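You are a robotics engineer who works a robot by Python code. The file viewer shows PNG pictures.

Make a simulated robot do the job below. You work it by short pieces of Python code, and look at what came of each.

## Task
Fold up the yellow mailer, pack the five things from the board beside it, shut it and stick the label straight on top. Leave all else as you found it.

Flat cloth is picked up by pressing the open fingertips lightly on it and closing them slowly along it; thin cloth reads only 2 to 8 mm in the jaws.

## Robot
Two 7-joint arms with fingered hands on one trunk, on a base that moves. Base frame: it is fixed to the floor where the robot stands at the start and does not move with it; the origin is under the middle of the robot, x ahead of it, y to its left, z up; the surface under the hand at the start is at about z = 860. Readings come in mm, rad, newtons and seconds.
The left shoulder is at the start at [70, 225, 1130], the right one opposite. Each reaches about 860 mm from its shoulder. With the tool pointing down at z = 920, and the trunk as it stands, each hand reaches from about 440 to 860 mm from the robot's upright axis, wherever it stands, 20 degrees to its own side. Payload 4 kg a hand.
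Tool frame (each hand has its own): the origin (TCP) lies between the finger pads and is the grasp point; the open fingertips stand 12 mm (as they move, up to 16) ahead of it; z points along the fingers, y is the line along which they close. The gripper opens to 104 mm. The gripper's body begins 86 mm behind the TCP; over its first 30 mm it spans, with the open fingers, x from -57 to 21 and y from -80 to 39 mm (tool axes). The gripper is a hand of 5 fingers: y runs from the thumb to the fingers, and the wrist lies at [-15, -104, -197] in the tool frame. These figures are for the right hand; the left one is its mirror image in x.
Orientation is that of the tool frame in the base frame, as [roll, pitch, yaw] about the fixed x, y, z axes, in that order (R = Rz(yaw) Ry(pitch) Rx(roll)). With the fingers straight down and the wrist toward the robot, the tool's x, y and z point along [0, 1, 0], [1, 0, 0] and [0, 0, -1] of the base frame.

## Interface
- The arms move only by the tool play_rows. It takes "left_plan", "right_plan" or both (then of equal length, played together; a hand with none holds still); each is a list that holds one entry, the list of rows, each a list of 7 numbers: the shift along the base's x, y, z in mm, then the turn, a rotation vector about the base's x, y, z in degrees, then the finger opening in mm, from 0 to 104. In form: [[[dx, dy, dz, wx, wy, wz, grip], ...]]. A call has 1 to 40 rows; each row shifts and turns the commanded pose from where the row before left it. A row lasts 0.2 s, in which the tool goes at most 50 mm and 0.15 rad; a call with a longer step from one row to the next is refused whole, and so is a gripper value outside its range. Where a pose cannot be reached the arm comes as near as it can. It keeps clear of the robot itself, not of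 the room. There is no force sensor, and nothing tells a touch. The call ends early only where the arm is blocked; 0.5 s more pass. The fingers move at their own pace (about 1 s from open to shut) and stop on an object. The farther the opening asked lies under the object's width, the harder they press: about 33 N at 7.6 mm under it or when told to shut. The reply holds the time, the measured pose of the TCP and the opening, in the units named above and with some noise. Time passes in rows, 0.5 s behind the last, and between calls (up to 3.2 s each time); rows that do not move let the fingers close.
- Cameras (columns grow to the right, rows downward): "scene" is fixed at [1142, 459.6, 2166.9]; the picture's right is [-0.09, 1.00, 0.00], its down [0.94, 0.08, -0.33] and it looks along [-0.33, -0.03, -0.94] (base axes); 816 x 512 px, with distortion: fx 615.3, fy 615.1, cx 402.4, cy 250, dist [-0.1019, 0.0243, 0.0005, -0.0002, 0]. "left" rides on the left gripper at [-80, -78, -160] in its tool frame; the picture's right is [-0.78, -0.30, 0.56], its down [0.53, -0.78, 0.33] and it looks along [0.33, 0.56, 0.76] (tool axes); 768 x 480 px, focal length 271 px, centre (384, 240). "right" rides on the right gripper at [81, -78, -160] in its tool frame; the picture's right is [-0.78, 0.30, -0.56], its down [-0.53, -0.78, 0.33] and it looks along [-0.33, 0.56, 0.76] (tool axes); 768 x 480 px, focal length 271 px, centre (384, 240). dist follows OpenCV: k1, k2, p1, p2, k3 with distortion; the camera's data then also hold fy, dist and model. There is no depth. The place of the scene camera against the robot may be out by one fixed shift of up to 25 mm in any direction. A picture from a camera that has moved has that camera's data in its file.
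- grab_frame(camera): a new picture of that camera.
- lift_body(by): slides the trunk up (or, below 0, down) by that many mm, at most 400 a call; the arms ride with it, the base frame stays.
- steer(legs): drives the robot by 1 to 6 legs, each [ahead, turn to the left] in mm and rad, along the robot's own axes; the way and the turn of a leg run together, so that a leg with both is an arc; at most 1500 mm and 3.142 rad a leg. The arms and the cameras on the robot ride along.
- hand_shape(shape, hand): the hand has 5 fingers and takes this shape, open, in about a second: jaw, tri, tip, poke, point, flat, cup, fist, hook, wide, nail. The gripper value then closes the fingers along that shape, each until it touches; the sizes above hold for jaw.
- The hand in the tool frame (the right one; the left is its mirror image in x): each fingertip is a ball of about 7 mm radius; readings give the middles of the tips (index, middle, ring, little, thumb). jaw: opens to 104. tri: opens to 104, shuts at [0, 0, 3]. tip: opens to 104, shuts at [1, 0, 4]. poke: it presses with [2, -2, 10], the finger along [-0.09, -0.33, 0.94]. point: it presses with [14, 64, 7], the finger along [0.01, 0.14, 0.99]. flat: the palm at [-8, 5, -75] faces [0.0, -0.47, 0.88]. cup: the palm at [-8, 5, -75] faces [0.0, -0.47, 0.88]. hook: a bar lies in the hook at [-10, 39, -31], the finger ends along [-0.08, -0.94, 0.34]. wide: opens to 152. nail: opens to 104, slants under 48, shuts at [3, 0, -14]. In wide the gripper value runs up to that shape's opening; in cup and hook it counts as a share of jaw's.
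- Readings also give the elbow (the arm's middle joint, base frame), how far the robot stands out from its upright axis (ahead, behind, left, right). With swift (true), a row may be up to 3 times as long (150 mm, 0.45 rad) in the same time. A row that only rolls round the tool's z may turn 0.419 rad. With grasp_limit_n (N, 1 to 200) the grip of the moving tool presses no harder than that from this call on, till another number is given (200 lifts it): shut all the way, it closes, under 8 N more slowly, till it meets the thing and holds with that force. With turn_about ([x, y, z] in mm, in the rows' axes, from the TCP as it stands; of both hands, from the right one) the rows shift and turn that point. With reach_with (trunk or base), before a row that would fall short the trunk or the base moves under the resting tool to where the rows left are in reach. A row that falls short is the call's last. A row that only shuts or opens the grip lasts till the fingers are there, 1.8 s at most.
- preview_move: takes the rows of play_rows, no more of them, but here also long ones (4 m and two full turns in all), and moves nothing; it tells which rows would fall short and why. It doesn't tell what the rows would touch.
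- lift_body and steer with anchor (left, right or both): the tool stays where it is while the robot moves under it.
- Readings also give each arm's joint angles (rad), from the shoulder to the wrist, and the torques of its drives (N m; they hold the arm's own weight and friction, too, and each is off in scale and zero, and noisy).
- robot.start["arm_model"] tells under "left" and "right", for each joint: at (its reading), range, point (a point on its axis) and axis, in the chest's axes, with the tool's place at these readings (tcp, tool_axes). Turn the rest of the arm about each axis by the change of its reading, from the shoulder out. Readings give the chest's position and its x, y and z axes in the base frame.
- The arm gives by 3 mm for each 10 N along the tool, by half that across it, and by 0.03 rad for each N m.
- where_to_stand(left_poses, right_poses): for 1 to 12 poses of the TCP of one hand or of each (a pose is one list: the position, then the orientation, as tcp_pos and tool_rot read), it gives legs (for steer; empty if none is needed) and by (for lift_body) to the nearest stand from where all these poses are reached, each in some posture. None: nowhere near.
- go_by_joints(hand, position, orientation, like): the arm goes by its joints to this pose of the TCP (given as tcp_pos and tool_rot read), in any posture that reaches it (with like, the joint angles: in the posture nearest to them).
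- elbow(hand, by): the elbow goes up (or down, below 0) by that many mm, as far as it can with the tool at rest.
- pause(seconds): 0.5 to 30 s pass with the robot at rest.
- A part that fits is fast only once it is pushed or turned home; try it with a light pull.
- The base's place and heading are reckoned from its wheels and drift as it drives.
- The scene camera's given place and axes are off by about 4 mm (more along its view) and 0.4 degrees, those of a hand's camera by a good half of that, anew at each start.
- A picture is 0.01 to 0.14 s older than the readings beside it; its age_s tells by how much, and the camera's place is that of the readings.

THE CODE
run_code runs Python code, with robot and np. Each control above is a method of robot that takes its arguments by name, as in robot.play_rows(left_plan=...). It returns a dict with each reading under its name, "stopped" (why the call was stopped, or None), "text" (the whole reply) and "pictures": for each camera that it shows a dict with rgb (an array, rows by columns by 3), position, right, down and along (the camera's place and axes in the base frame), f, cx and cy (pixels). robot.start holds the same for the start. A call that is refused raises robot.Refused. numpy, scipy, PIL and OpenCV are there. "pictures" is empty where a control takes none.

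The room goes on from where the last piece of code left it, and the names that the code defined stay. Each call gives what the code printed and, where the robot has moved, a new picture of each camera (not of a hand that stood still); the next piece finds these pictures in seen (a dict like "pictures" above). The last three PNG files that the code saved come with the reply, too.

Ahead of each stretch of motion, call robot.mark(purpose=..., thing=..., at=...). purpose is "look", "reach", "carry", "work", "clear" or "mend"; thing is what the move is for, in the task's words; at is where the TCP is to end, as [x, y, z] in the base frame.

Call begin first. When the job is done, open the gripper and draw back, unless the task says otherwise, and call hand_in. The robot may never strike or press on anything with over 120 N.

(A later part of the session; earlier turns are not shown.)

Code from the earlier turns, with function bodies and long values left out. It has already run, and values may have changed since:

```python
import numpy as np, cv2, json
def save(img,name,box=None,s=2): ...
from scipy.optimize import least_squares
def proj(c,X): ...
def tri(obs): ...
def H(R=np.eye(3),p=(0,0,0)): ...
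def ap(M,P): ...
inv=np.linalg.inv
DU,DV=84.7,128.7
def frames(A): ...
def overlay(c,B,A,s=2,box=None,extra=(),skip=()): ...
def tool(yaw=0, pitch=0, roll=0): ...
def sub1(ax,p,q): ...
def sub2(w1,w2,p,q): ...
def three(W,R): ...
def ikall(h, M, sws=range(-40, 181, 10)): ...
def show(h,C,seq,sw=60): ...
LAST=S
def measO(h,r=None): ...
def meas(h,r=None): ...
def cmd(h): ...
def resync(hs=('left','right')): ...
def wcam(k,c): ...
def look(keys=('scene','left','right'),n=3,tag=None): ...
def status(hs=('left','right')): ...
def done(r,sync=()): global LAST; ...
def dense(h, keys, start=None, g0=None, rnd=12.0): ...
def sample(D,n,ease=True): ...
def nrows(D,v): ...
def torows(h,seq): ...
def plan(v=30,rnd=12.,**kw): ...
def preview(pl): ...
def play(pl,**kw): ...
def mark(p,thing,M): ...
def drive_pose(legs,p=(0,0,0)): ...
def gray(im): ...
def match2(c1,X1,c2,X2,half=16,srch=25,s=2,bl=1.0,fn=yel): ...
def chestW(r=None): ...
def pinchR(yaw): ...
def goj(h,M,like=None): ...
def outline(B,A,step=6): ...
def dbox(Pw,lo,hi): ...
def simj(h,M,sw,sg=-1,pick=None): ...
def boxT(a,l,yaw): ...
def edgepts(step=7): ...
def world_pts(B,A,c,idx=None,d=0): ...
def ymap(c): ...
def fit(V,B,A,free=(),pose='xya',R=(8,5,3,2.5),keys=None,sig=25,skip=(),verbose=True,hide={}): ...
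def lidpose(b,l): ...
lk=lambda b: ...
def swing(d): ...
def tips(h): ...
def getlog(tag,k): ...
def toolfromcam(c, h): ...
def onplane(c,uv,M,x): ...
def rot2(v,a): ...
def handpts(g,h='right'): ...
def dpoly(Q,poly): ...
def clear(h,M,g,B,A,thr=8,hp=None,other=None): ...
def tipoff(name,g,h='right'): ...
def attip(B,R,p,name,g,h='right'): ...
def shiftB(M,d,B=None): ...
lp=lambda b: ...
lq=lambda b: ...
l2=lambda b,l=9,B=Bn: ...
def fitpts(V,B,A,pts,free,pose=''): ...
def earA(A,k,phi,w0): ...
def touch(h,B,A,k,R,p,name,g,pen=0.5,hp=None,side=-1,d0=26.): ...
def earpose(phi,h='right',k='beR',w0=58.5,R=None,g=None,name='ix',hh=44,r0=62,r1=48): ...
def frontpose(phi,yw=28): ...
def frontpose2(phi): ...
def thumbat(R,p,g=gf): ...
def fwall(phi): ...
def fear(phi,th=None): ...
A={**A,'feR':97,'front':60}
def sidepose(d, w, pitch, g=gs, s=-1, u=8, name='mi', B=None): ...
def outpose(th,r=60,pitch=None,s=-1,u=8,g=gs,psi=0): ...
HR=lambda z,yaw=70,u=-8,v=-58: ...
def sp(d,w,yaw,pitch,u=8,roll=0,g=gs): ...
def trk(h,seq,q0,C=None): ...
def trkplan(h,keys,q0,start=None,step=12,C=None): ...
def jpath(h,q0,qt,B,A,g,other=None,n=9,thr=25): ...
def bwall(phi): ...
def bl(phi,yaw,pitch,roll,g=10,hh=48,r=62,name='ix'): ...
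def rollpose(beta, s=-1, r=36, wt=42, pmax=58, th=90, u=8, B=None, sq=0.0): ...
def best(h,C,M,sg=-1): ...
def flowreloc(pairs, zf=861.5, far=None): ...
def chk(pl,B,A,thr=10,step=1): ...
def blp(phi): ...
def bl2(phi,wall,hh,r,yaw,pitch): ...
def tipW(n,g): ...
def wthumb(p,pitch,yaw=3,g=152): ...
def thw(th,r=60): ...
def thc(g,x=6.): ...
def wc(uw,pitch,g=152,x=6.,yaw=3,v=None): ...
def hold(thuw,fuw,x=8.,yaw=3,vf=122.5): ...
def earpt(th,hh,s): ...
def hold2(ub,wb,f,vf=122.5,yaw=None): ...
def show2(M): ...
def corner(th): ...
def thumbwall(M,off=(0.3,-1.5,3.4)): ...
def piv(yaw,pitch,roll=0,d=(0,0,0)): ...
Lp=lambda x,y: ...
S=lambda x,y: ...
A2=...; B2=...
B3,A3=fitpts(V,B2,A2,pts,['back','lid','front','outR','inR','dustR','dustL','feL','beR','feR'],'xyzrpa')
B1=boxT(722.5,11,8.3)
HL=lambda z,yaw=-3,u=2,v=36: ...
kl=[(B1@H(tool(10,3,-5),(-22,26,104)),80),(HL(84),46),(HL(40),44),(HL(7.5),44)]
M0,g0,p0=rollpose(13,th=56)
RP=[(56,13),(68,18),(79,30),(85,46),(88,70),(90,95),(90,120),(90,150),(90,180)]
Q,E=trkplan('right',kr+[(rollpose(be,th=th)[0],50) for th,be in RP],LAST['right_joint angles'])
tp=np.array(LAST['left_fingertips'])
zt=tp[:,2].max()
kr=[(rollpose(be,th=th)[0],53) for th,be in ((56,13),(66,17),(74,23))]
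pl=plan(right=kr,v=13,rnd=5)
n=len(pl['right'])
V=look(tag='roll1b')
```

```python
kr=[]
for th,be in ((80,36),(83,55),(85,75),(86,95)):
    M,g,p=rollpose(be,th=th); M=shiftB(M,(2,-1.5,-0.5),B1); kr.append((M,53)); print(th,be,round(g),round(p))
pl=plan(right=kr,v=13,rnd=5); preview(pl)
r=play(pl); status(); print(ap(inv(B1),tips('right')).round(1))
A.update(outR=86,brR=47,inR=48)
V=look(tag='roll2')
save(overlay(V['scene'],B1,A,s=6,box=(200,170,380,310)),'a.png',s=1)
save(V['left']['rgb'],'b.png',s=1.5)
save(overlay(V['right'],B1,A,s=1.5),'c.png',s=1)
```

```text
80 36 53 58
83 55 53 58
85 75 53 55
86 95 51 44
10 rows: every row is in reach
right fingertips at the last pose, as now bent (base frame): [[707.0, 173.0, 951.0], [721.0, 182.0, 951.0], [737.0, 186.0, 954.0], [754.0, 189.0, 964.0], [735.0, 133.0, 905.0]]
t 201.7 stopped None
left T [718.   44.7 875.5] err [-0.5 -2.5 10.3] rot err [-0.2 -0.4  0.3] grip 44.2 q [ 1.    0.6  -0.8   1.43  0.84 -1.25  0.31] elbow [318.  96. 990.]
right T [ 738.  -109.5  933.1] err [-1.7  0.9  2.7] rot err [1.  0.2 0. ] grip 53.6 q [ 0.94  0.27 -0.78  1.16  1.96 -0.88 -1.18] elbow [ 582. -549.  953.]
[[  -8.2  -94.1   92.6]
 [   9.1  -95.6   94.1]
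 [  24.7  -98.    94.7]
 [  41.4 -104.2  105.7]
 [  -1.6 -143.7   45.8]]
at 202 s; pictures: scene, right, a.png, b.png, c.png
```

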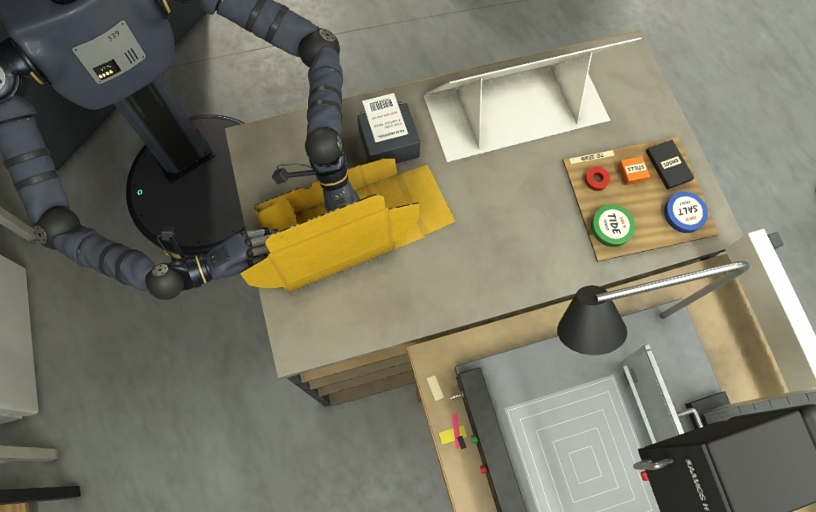

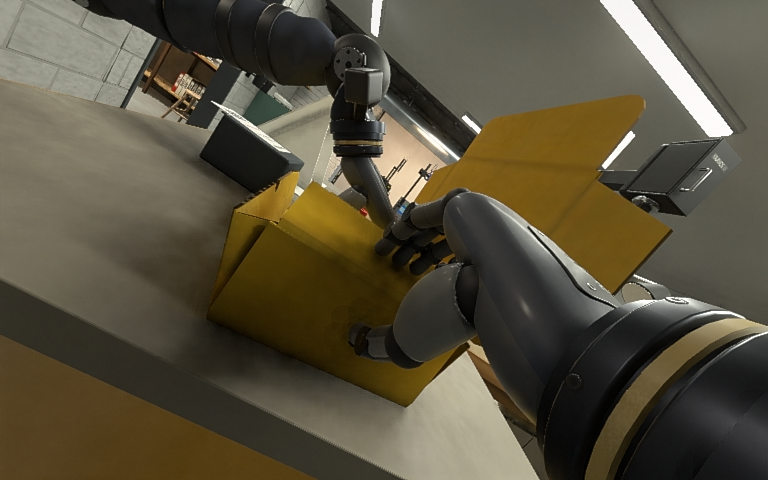

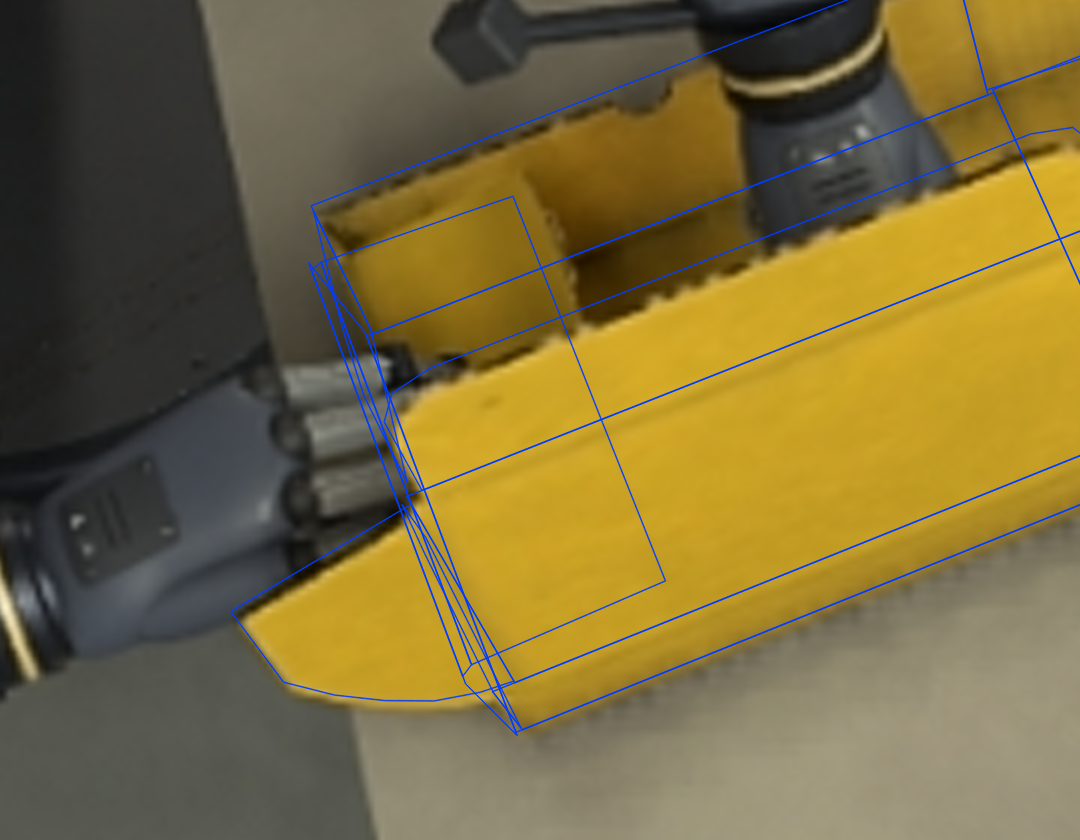

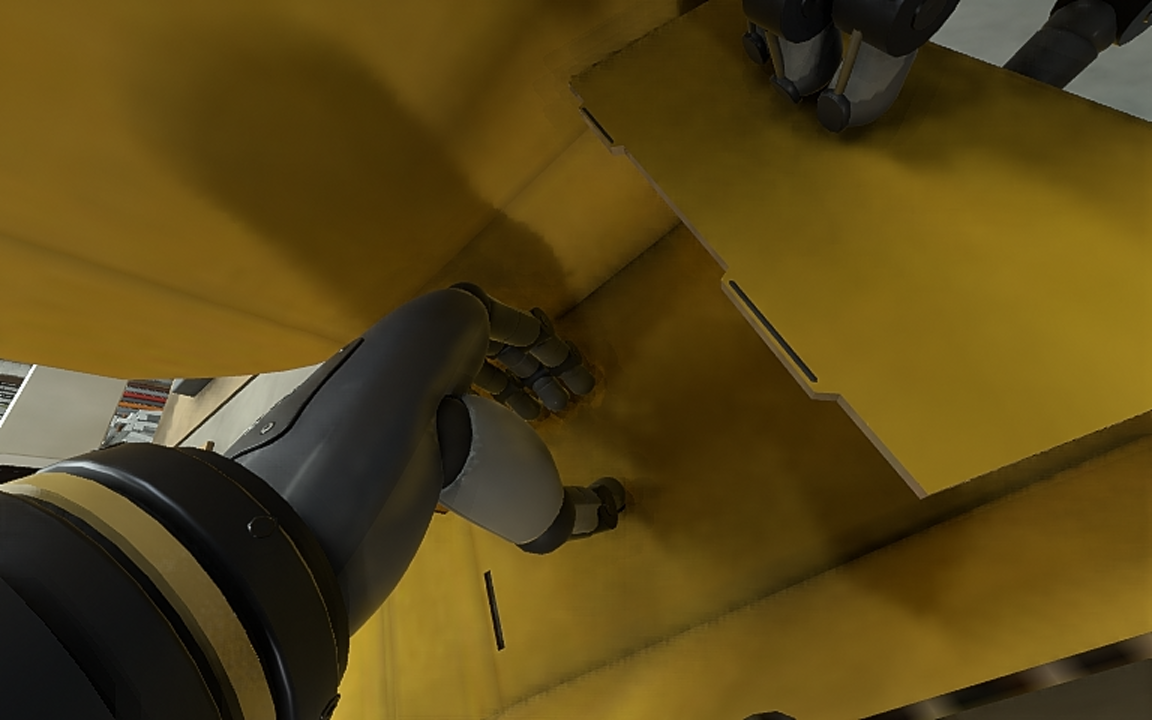

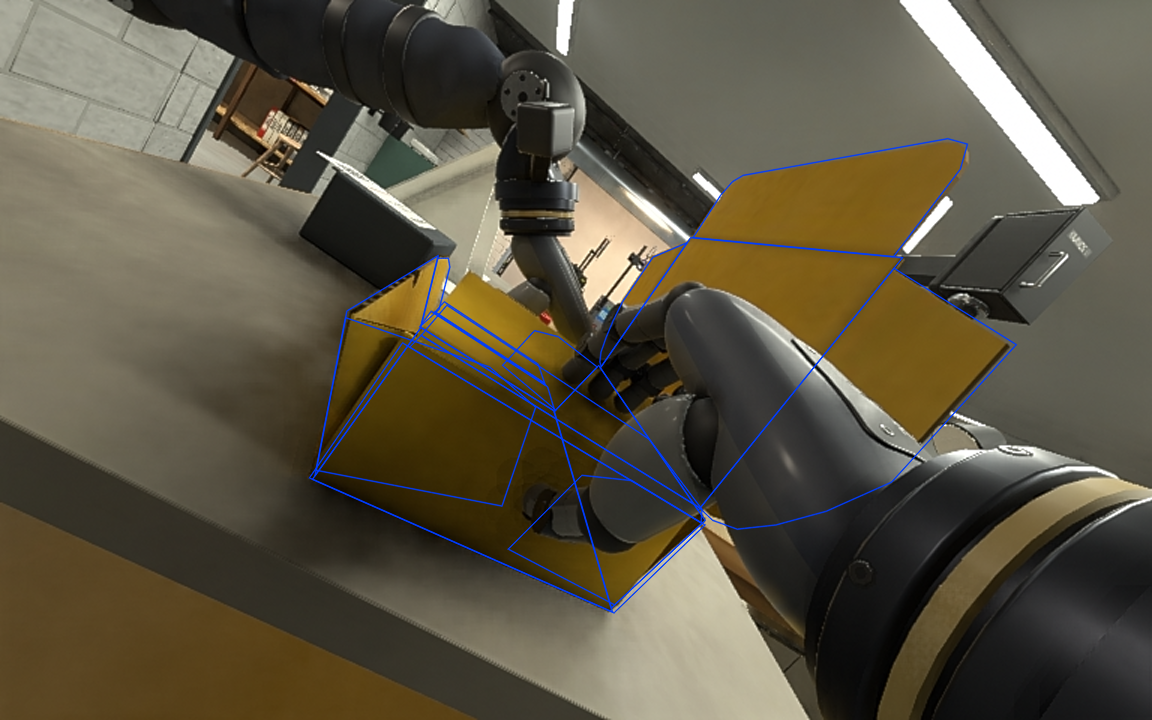

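```python
def fitroll(V,B,A,pts,s='R',x0=(93,35,35),show=True):
    def model(z): return {**A,'out'+s:z[0],'br'+s:z[1],'in'+s:z[2]}
    def f(z):
        F=frames(model(z)); return np.concatenate([proj(V[c],ap(B@F[k],[p[0],p[1],0]))-np.array(uv) for c,k,p,uv in pts]+[[(z[1]-z[2])/15]])
    so=least_squares(f,x0); print(so.x.round(1),'beta',(so.x[1]+so.x[2]).round(1),'res',so.fun.round(1)); return model(so.x)
S6=lambda x,y:(200+x/6-.42,170+y/6-.42)
A2=fitroll(V,B1,A,[('left','inR',(-79.5,-282),Lp(922,497)),('left','inR',(79.5,-282),Lp(570,80)),('right','inR',(-79.5,-282),Lp(471,272)),('right','outR',(-86,-202.8),Lp(410,335)),('scene','inR',(-79.5,-282),S6(522,170))])
print(ap(inv(B1@frames(A2)['inR']),tips('right')).round(1)); print(ap(inv(B1@frames(A2)['outR']),tips('right')[4]).round(1))
X,e=tri([(V['left'],Lp(922,497)),(V['right'],Lp(471,272)),(V['scene'],S6(522,170))]); print(ap(inv(B1),X).round(1),e)
save(overlay(V['right'],B1,A2,s=5,box=(190,150,400,340)),'a.png',s=1)
save(V['right']['rgb'],'b.png',box=(190,150,400,340),s=5)
save(V['scene']['rgb'],'c.png',box=(235,180,325,260),s=10)
```

```text
[93.2 32.5 38.5] beta 71.1 res [ 6.1  9.8 -4.4  2.8 -1.3  0.1 -1.9  0.5 -0.8 -0.8 -0.4]
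[[  -8.2 -238.7   -5.5]
 [   9.1 -237.7   -7.3]
 [  24.7 -235.5   -8.5]
 [  41.4 -232.5  -20.8]
 [  -1.6 -178.3   26.1]]
[  -1.6 -173.6  -17.5]
[-77.8 -50.6  99.5] [array([-2.3,  2.3]), array([0.7, 0.9]), array([-0.4, -0.2])]
at 202 s; pictures: a.png, b.png, c.png
```

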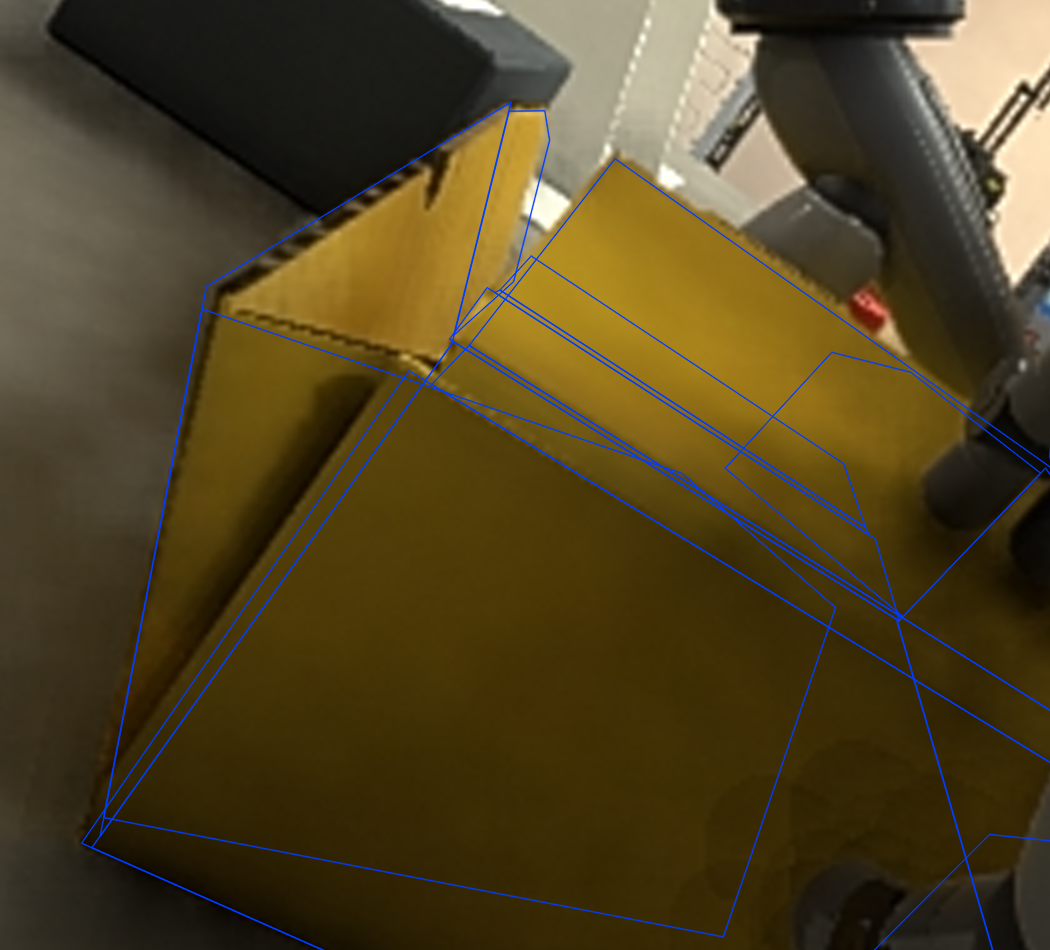

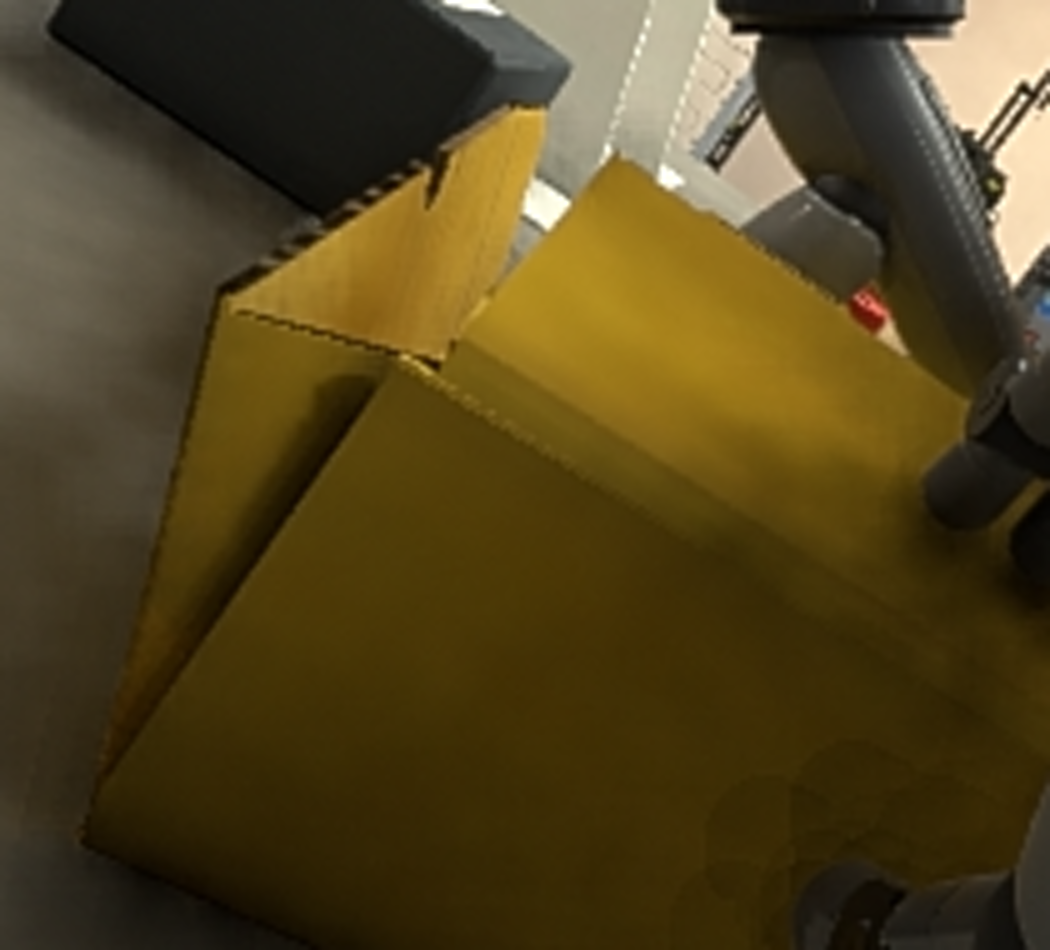

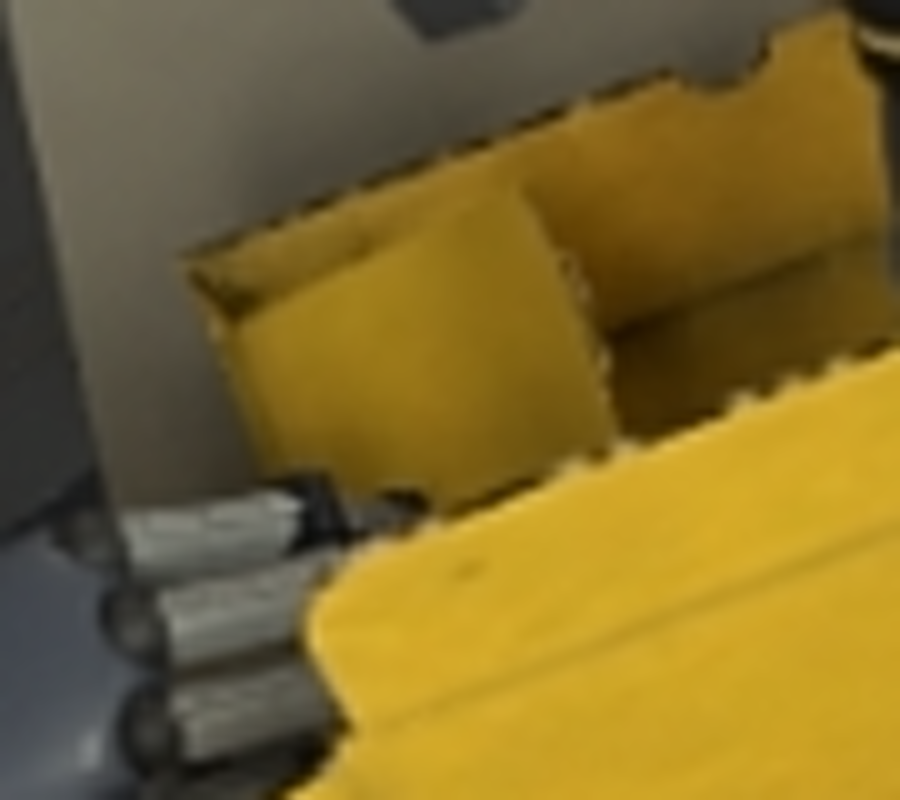

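```python
A.update(outR=93,brR=35,inR=36)
kr=[]
for th,be in ((91,88),(90,104),(89,120)):
    M,g,p=rollpose(be,th=th,r=29,wt=43); M=shiftB(M,(2,-1.5,-2),B1); kr.append((M,g)); print(th,be,round(g,1),round(p),ap(inv(B1),M[:3,3]).round(1))
pl=plan(right=kr,v=20,rnd=3); print([round(g,1) for M,g in pl['right']])
r=play(pl); status(); print(ap(inv(B1),tips('right')).round(1),LAST['right_fingertips'])
A.update(outR=89,brR=60,inR=60)
V=look(tag='roll3')
save(overlay(V['scene'],B1,A,s=6,box=(200,170,380,310)),'a.png',s=1)
save(overlay(V['left'],B1,A,s=1.5),'b.png',s=1)
save(overlay(V['right'],B1,A,s=4,box=(170,150,470,420)),'c.png',s=1)
```

```text
91 88 47.0 46 [  -1.  -121.9   69. ]
90 104 42.3 39 [  -1.  -121.2   65.2]
89 120 36.8 33 [  -1.  -121.6   61.2]
[49.4, 45.4, 43.2, 40.7, 38.0, 36.8]
t 203.6 stopped None
left T [718.7  44.7 873.7] err [ 0.2 -2.3  8.5] rot err [-0.1 -0.5  0.2] grip 43.9 q [ 0.99  0.6  -0.8   1.43  0.84 -1.24  0.31] elbow [318.  96. 990.]
right T [ 738.3 -109.   939.1] err [-0.9  0.2 16.7] rot err [ 2.1  0.6 -0.2] grip 37.6 q [ 1.05  0.29 -0.89  1.17  1.84 -0.89 -0.98] elbow [ 600. -547.  982.]
[[  -7.4  -96.2   90.1]
 [   9.8  -97.4   91.3]
 [  25.3  -99.7   93.3]
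 [  40.3 -104.8  103.9]
 [  -2.2 -135.5   65.7]] [[5.6, 27.3, 4.1], [-11.6, 27.0, 2.6], [-27.1, 26.2, -0.2], [-42.2, 28.0, -11.7], [0.5, -18.9, 1.7]]
at 204 s; pictures: scene, right, a.png, b.png, c.png
```

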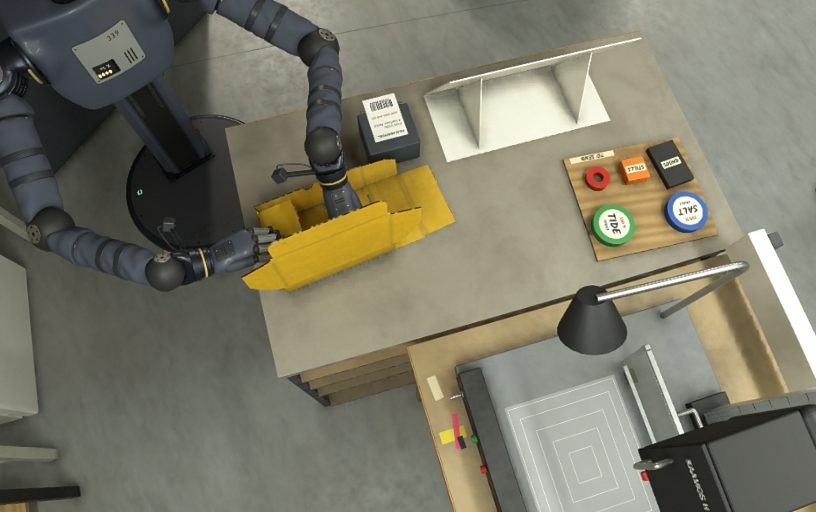

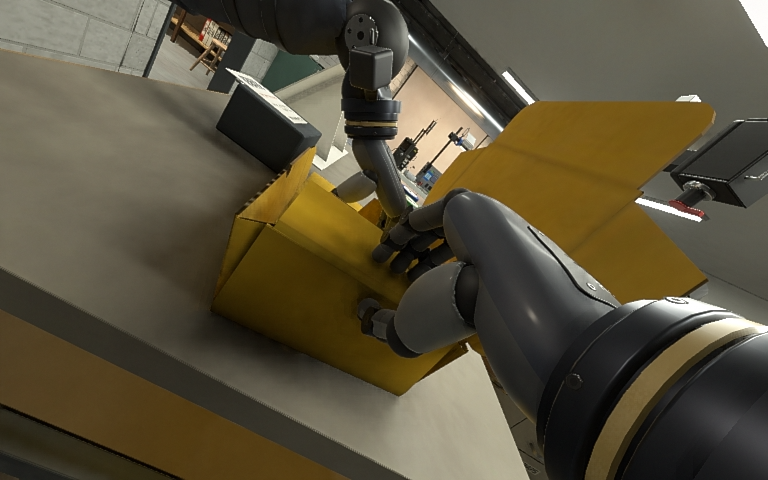

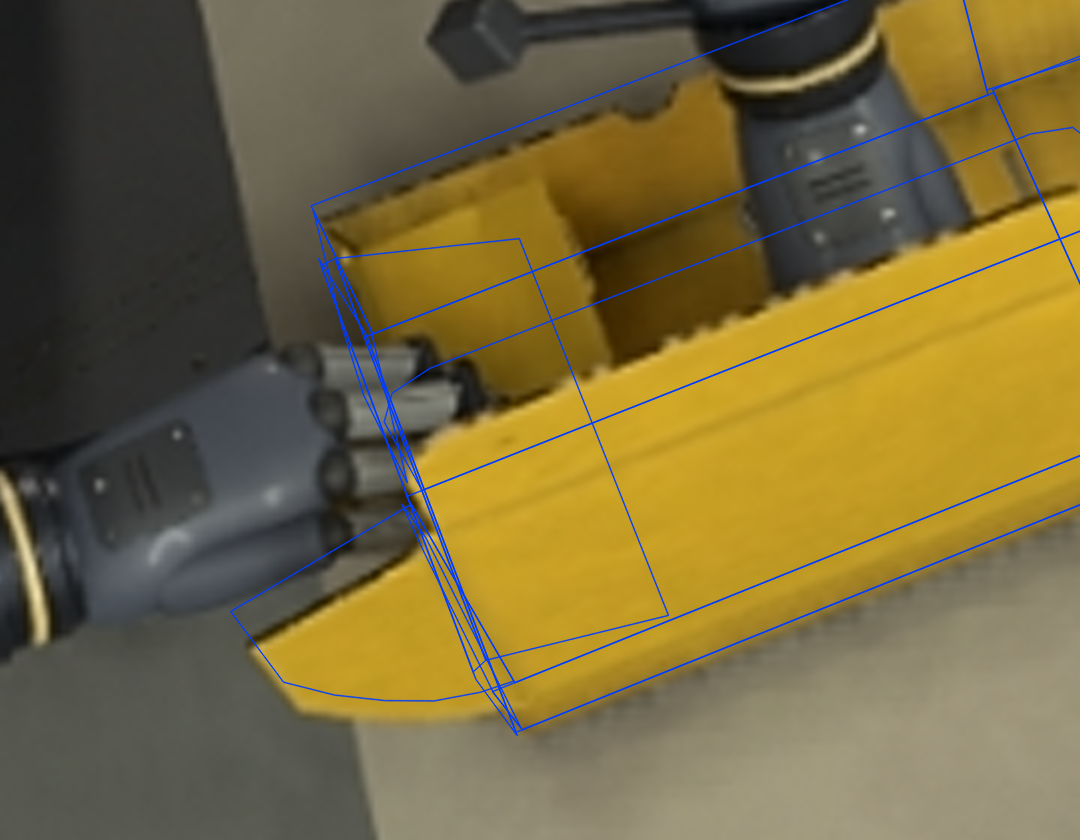

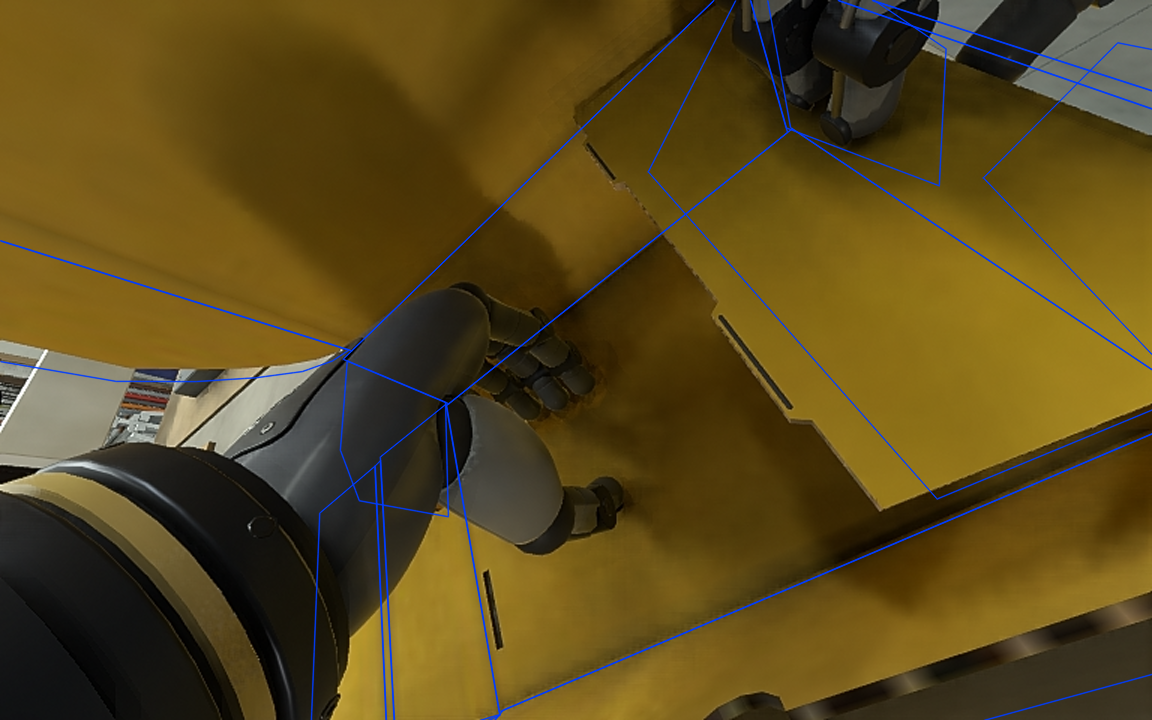

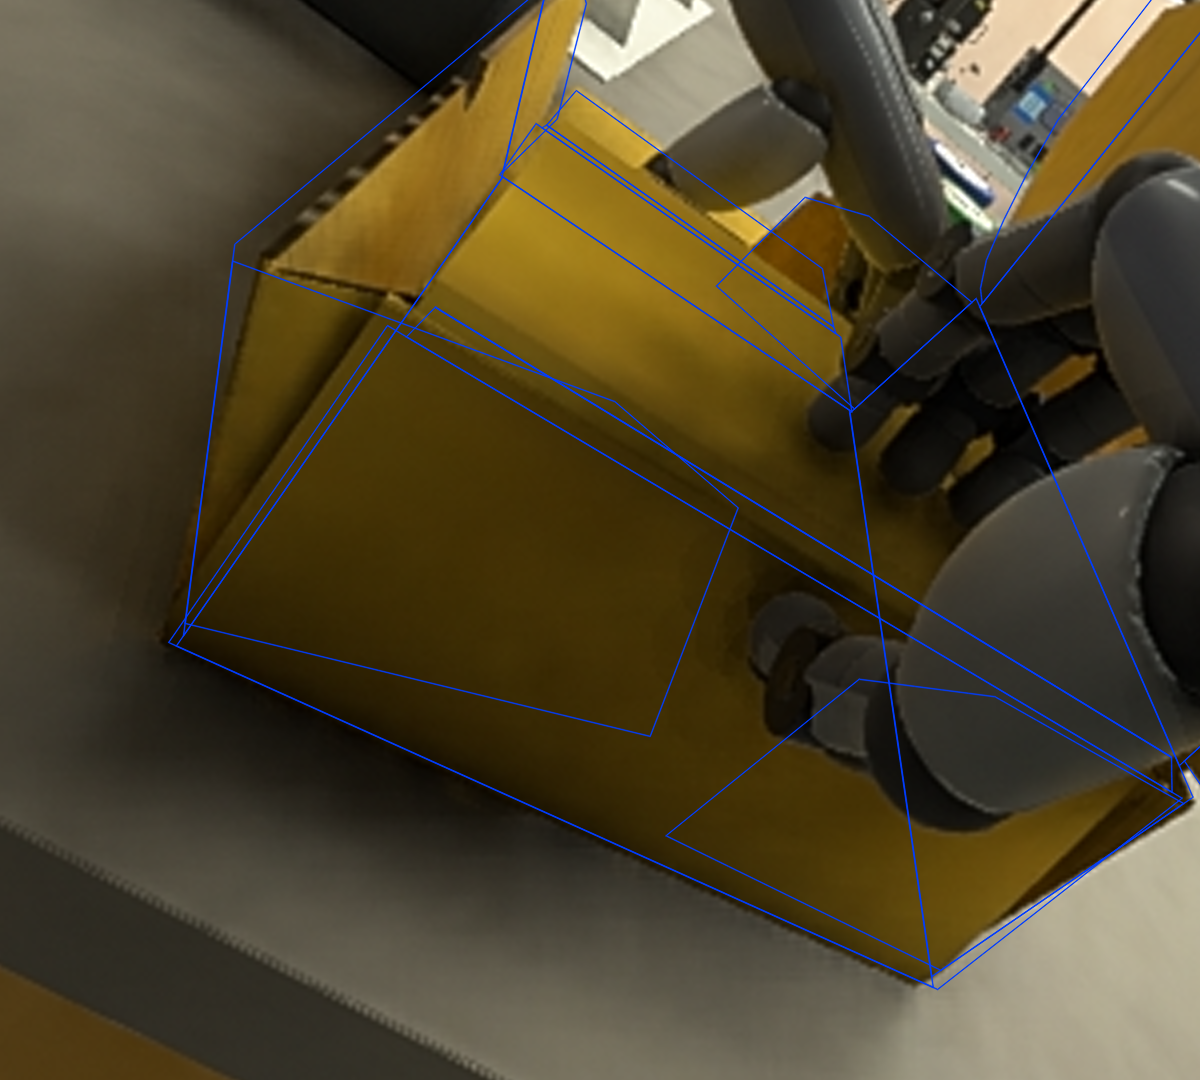

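```python
A2=fitroll(V,B1,A,[('left','inR',(-79.5,-282),Lp(880,510)),('left','inR',(79.5,-282),Lp(575,112)),('right','inR',(-79.5,-282),(170+548/4-.4,150+130/4-.4)),('right','outR',(-86,-202.8),(170+392/4-.4,150+297/4-.4)),('scene','inR',(-79.5,-282),S6(543,175))],x0=(95,40,40))
print(ap(inv(B1@frames(A2)['inR']),tips('right')[:3]).round(1))
def fpos(th,be,r,off=8.0):
    a=np.radians(th); b=np.radians(be); dv=lambda x:np.array([np.cos(x),np.sin(x)])
    return 74.1*dv(a)+6.7*dv(a+b/2)+r*dv(a+b)+off*dv(a+b-np.pi/2)
def rp(th,be,r,pitch,g,s=-1,u=10,d=(0,0,0)):
    f=fpos(th,be,r); h='right' if s<0 else 'left'
    return shiftB(attip(B1,tool(-90*s,pitch,0),(u,s*(DV+f[0]),f[1]),'mi',g,h),d,B1)
print(fpos(95,78,25),fpos(87,78,25))
M=rp(87,79,25,42,50,d=(0,-1,-2.5)); print(ap(inv(B1),M[:3,3]).round(1),ap(inv(B1)@M,tipoff('th',50)).round(1))
M1=shiftB(cmd('right'),(0,-1,10),B1)
pl=plan(right=[(M1,41),(M,50)],v=12,rnd=3)
mark('mend','inner wall of the right side, stuck on the front ear',M)
r=play(pl); status(); print(ap(inv(B1),tips('right')).round(1),LAST['right_fingertips'])
A.update(outR=87,brR=40,inR=39,back=80,front=75)
V=look(tag='roll4')
save(overlay(V['scene'],B1,A,s=4,box=(190,100,490,320)),'a.png',s=1)
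save(overlay(V['left'],B1,A,s=1.5),'b.png',s=1)
save(overlay(V['right'],B1,A,s=4,box=(170,150,470,420)),'c.png',s=1)
```

```text
[93.6 35.7 44.7] beta 80.4 res [ 2.6  2.7 -2.3  3.   4.3  0.5  1.7  2.9 -1.8  0.2 -0.6]
[[  -7.4 -234.    -8.4]
 [   9.8 -233.    -9.8]
 [  25.3 -230.9  -12. ]]
[-34.95115066  89.62470659] [-22.13766013  93.61674513]
[  -1.  -136.1   74.9] [  -1.  -156.6   48.3]
t 205.5 stopped None
left T [719.6  44.6 876.5] err [ 1.1 -2.1 11.3] rot err [-0.3 -0.2  0.2] grip 44.1 q [ 1.    0.59 -0.8   1.42  0.84 -1.25  0.3 ] elbow [316.  97. 991.]
right T [ 739.5 -122.7  937.8] err [-1.9  0.4  1.7] rot err [ 0.3 -0.1 -0.1] grip 50.4 q [ 0.96  0.3  -0.78  1.19  1.93 -0.9  -1.12] elbow [ 589. -560.  960.]
[[  -8.7 -109.    95.5]
 [   8.7 -106.5   96.5]
 [  24.9 -110.4   98.3]
 [  39.  -118.4  108.8]
 [  -2.  -157.4   51.5]] [[6.2, 31.8, 3.3], [-11.2, 34.3, 4.4], [-27.4, 32.6, 0.4], [-41.6, 33.7, -12.7], [-0.4, -33.6, 3.4]]
at 206 s; pictures: scene, right, a.png, b.png, c.png
```

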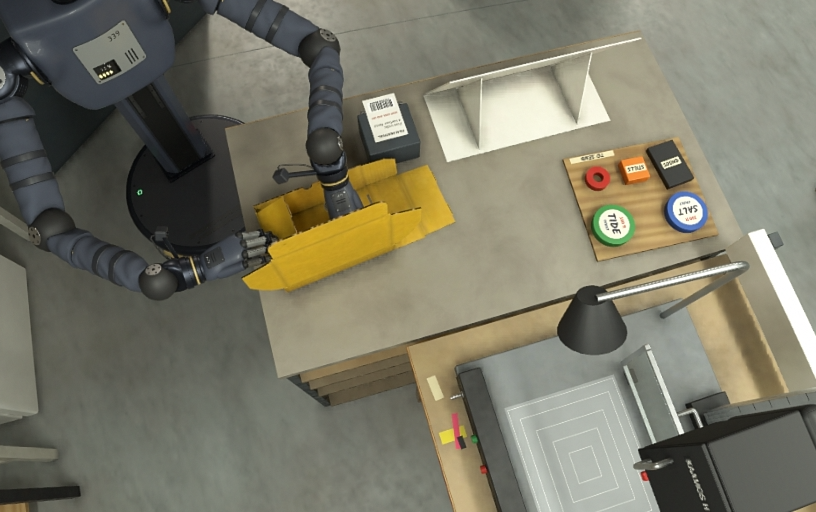

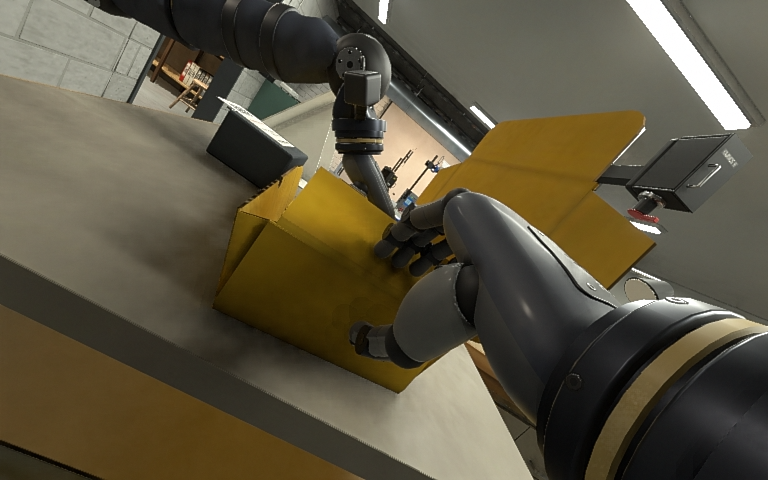

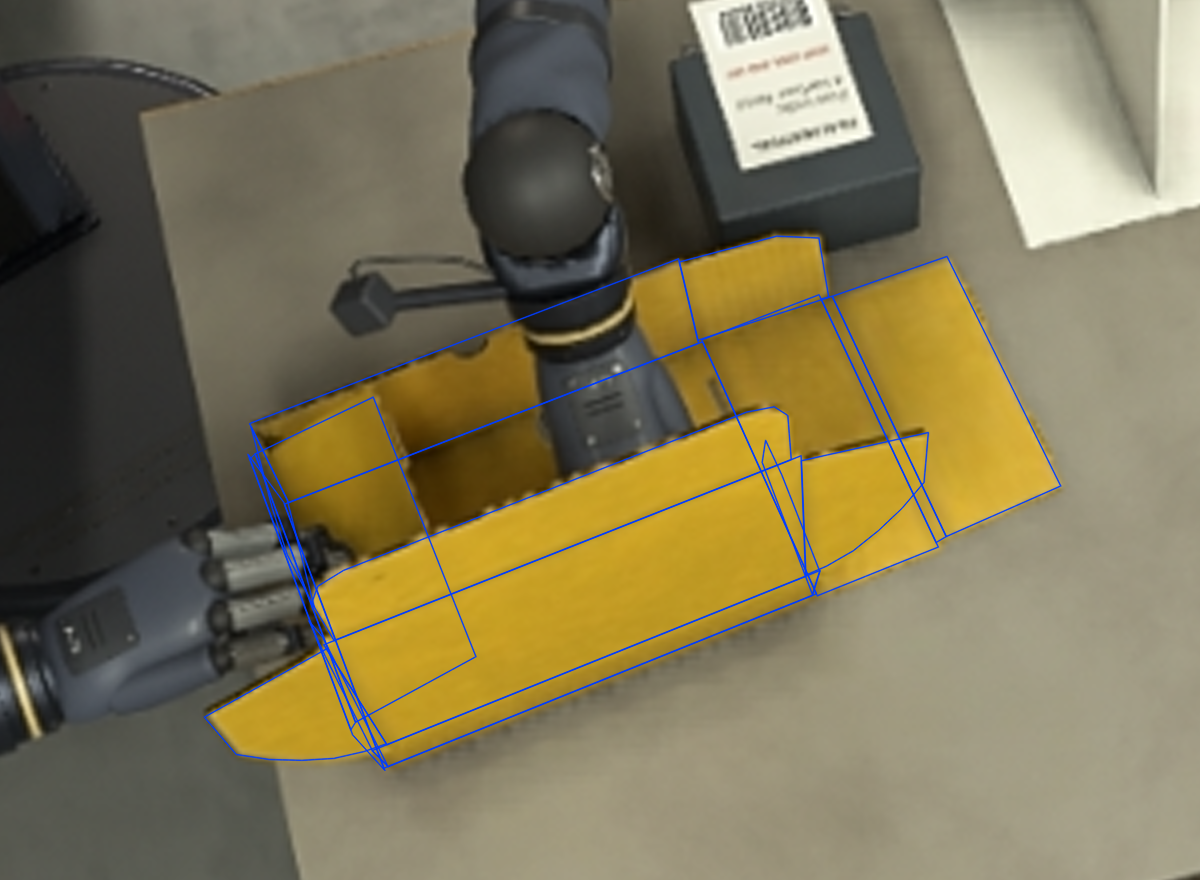

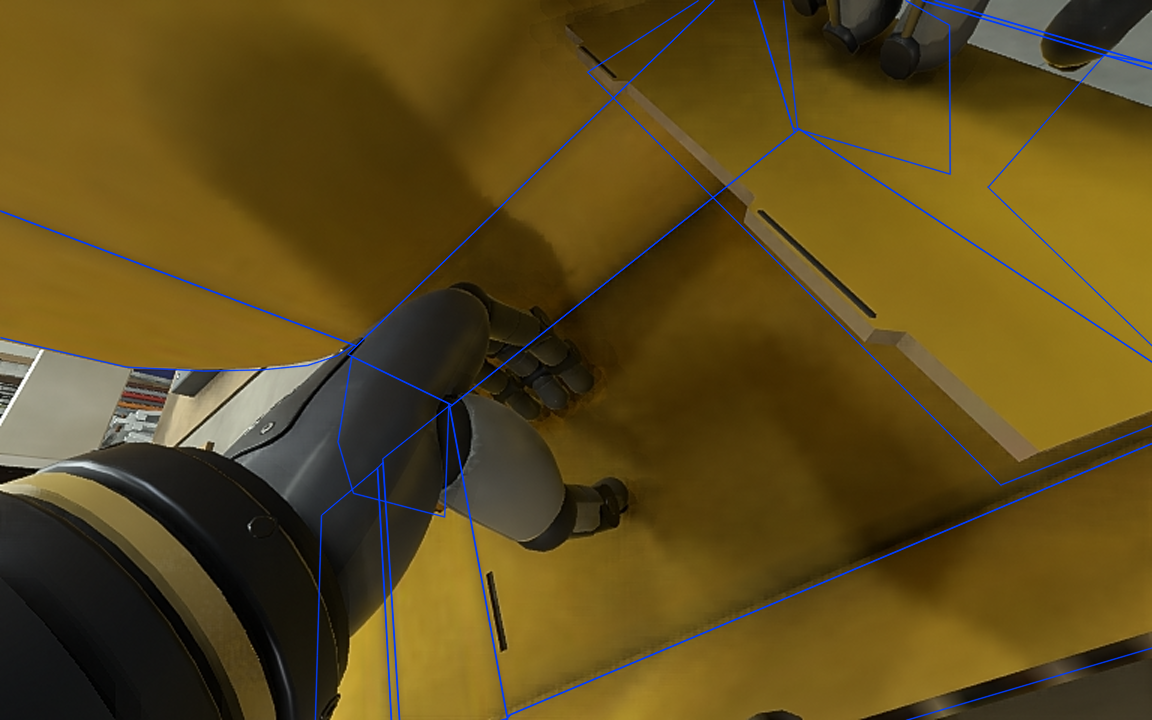

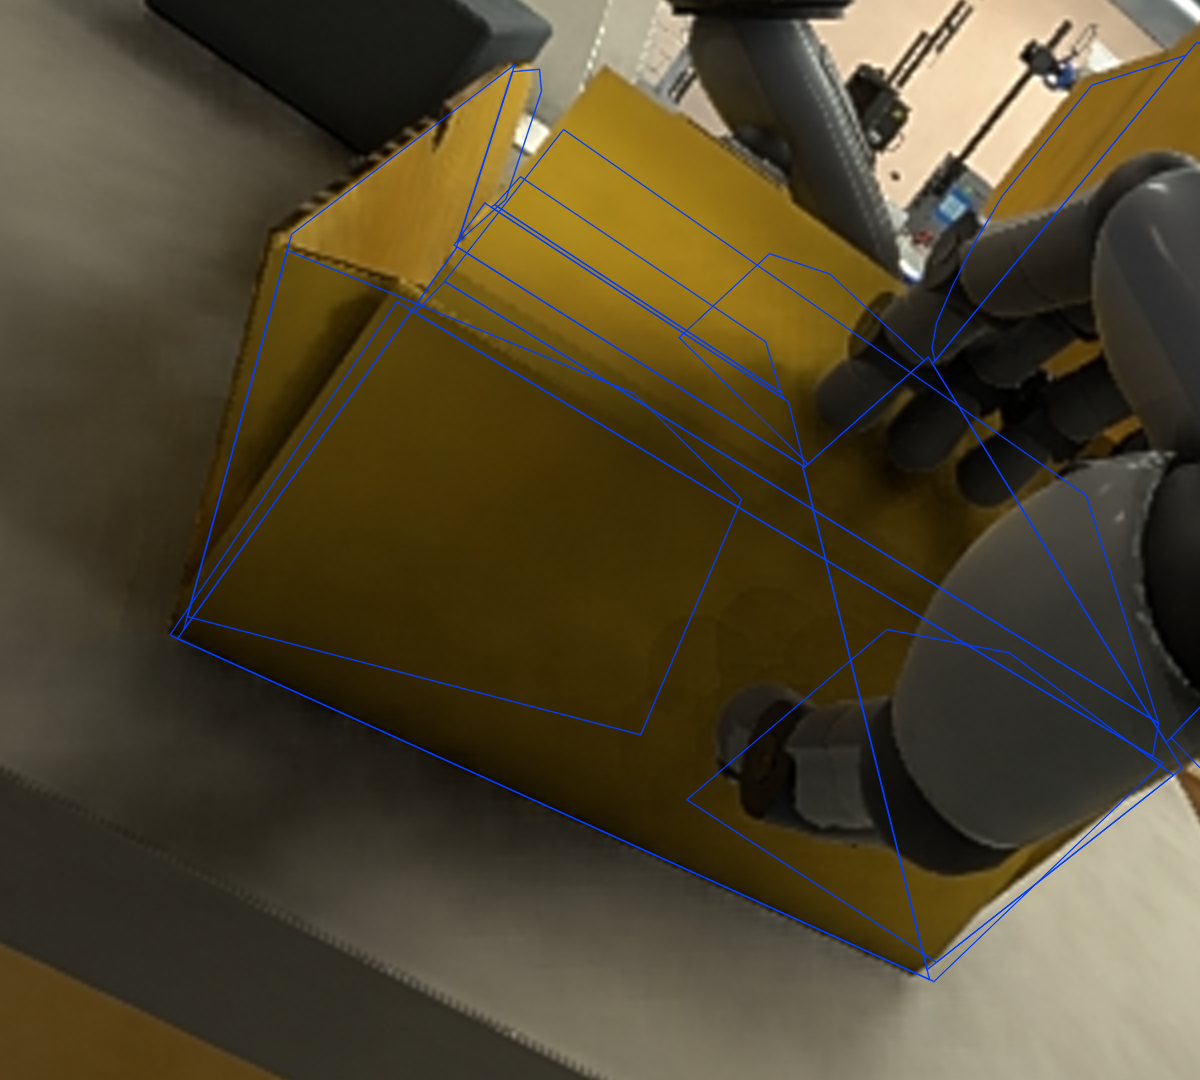

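```python
A.update(outR=90,brR=33,inR=33,front=74)
FP=lambda u,w,v=42: B1@H(tool(0,0,0),(u,v,w))
kl=[(HL(55),48),(FP(-22,100),54),(FP(-88,104),58),(FP(-93,72),58),(FP(-91,48),52)]
pl=plan(left=kl,v=26,rnd=8)
for M,g in pl['left']: print(ap(inv(B1),M[:3,3]).round(),round(g),clear('left',M,g,B1,A,thr=16,other=('right',meas('right'),50)))
pl['left']+=[(FP(-88,47),34),(FP(-85.5,46),16),(FP(-85.5,45),0),(FP(-85.5,42),0)]
preview(pl)
mark('reach','front wall of the mailer, to hold it upright',FP(-85.5,45))
r=play(pl); status(); print(ap(inv(B1),tips('left')).round(1))
A.update(front=89.5)
V=look(tag='frontpinch')
save(overlay(V['scene'],B1,A,s=4,box=(190,100,490,320)),'a.png',s=1)
save(overlay(V['left'],B1,A,s=1.5),'b.png',s=1)
save(overlay(V['right'],B1,A,s=4,box=(170,150,470,420)),'c.png',s=1)
```

```text
[ 2. 36. 15.] 45 base:miT-1 table:miT2
[ 2. 36. 34.] 46 
[-0. 37. 57.] 48 
[-10.  39.  78.] 51 
[-23.  42.  97.] 54 
[-45.  42. 101.] 55 
[-68.  42. 103.] 57 
[-87.  42.  98.] 58 
[-92.  42.  77.] 58 front:thT15
[-92.  42.  58.] 55 front:thM13
[-91.  42.  48.] 52 front:thM12
15 rows: every row is in reach
left fingertips at the last pose, as now bent (base frame): [[603.0, 264.0, 901.0], [595.0, 279.0, 901.0], [588.0, 294.0, 904.0], [583.0, 308.0, 916.0], [548.0, 241.0, 901.0]]
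t 209.5 stopped None
left T [630.7  39.8 904.3] err [-0.9 -0.8  1.1] rot err [-0.  -0.1  0.4] grip 17.2 q [ 0.88  0.81 -0.73  1.83  0.86 -1.39  0.51] elbow [249. 132. 990.]
right T [ 742.  -122.   937.9] err [0.2 1.9 1.8] rot err [0.4 0.  0. ] grip 49.5 q [ 0.95  0.3  -0.78  1.19  1.93 -0.9  -1.12] elbow [ 589. -561.  957.]
[[ -71.9   35.    38.8]
 [ -76.5   52.6   38.9]
 [ -73.2   69.    43.4]
 [ -72.9   84.1   54.6]
 [-105.    41.7   39.7]]
at 211 s; pictures: scene, left, a.png, b.png, c.png
```

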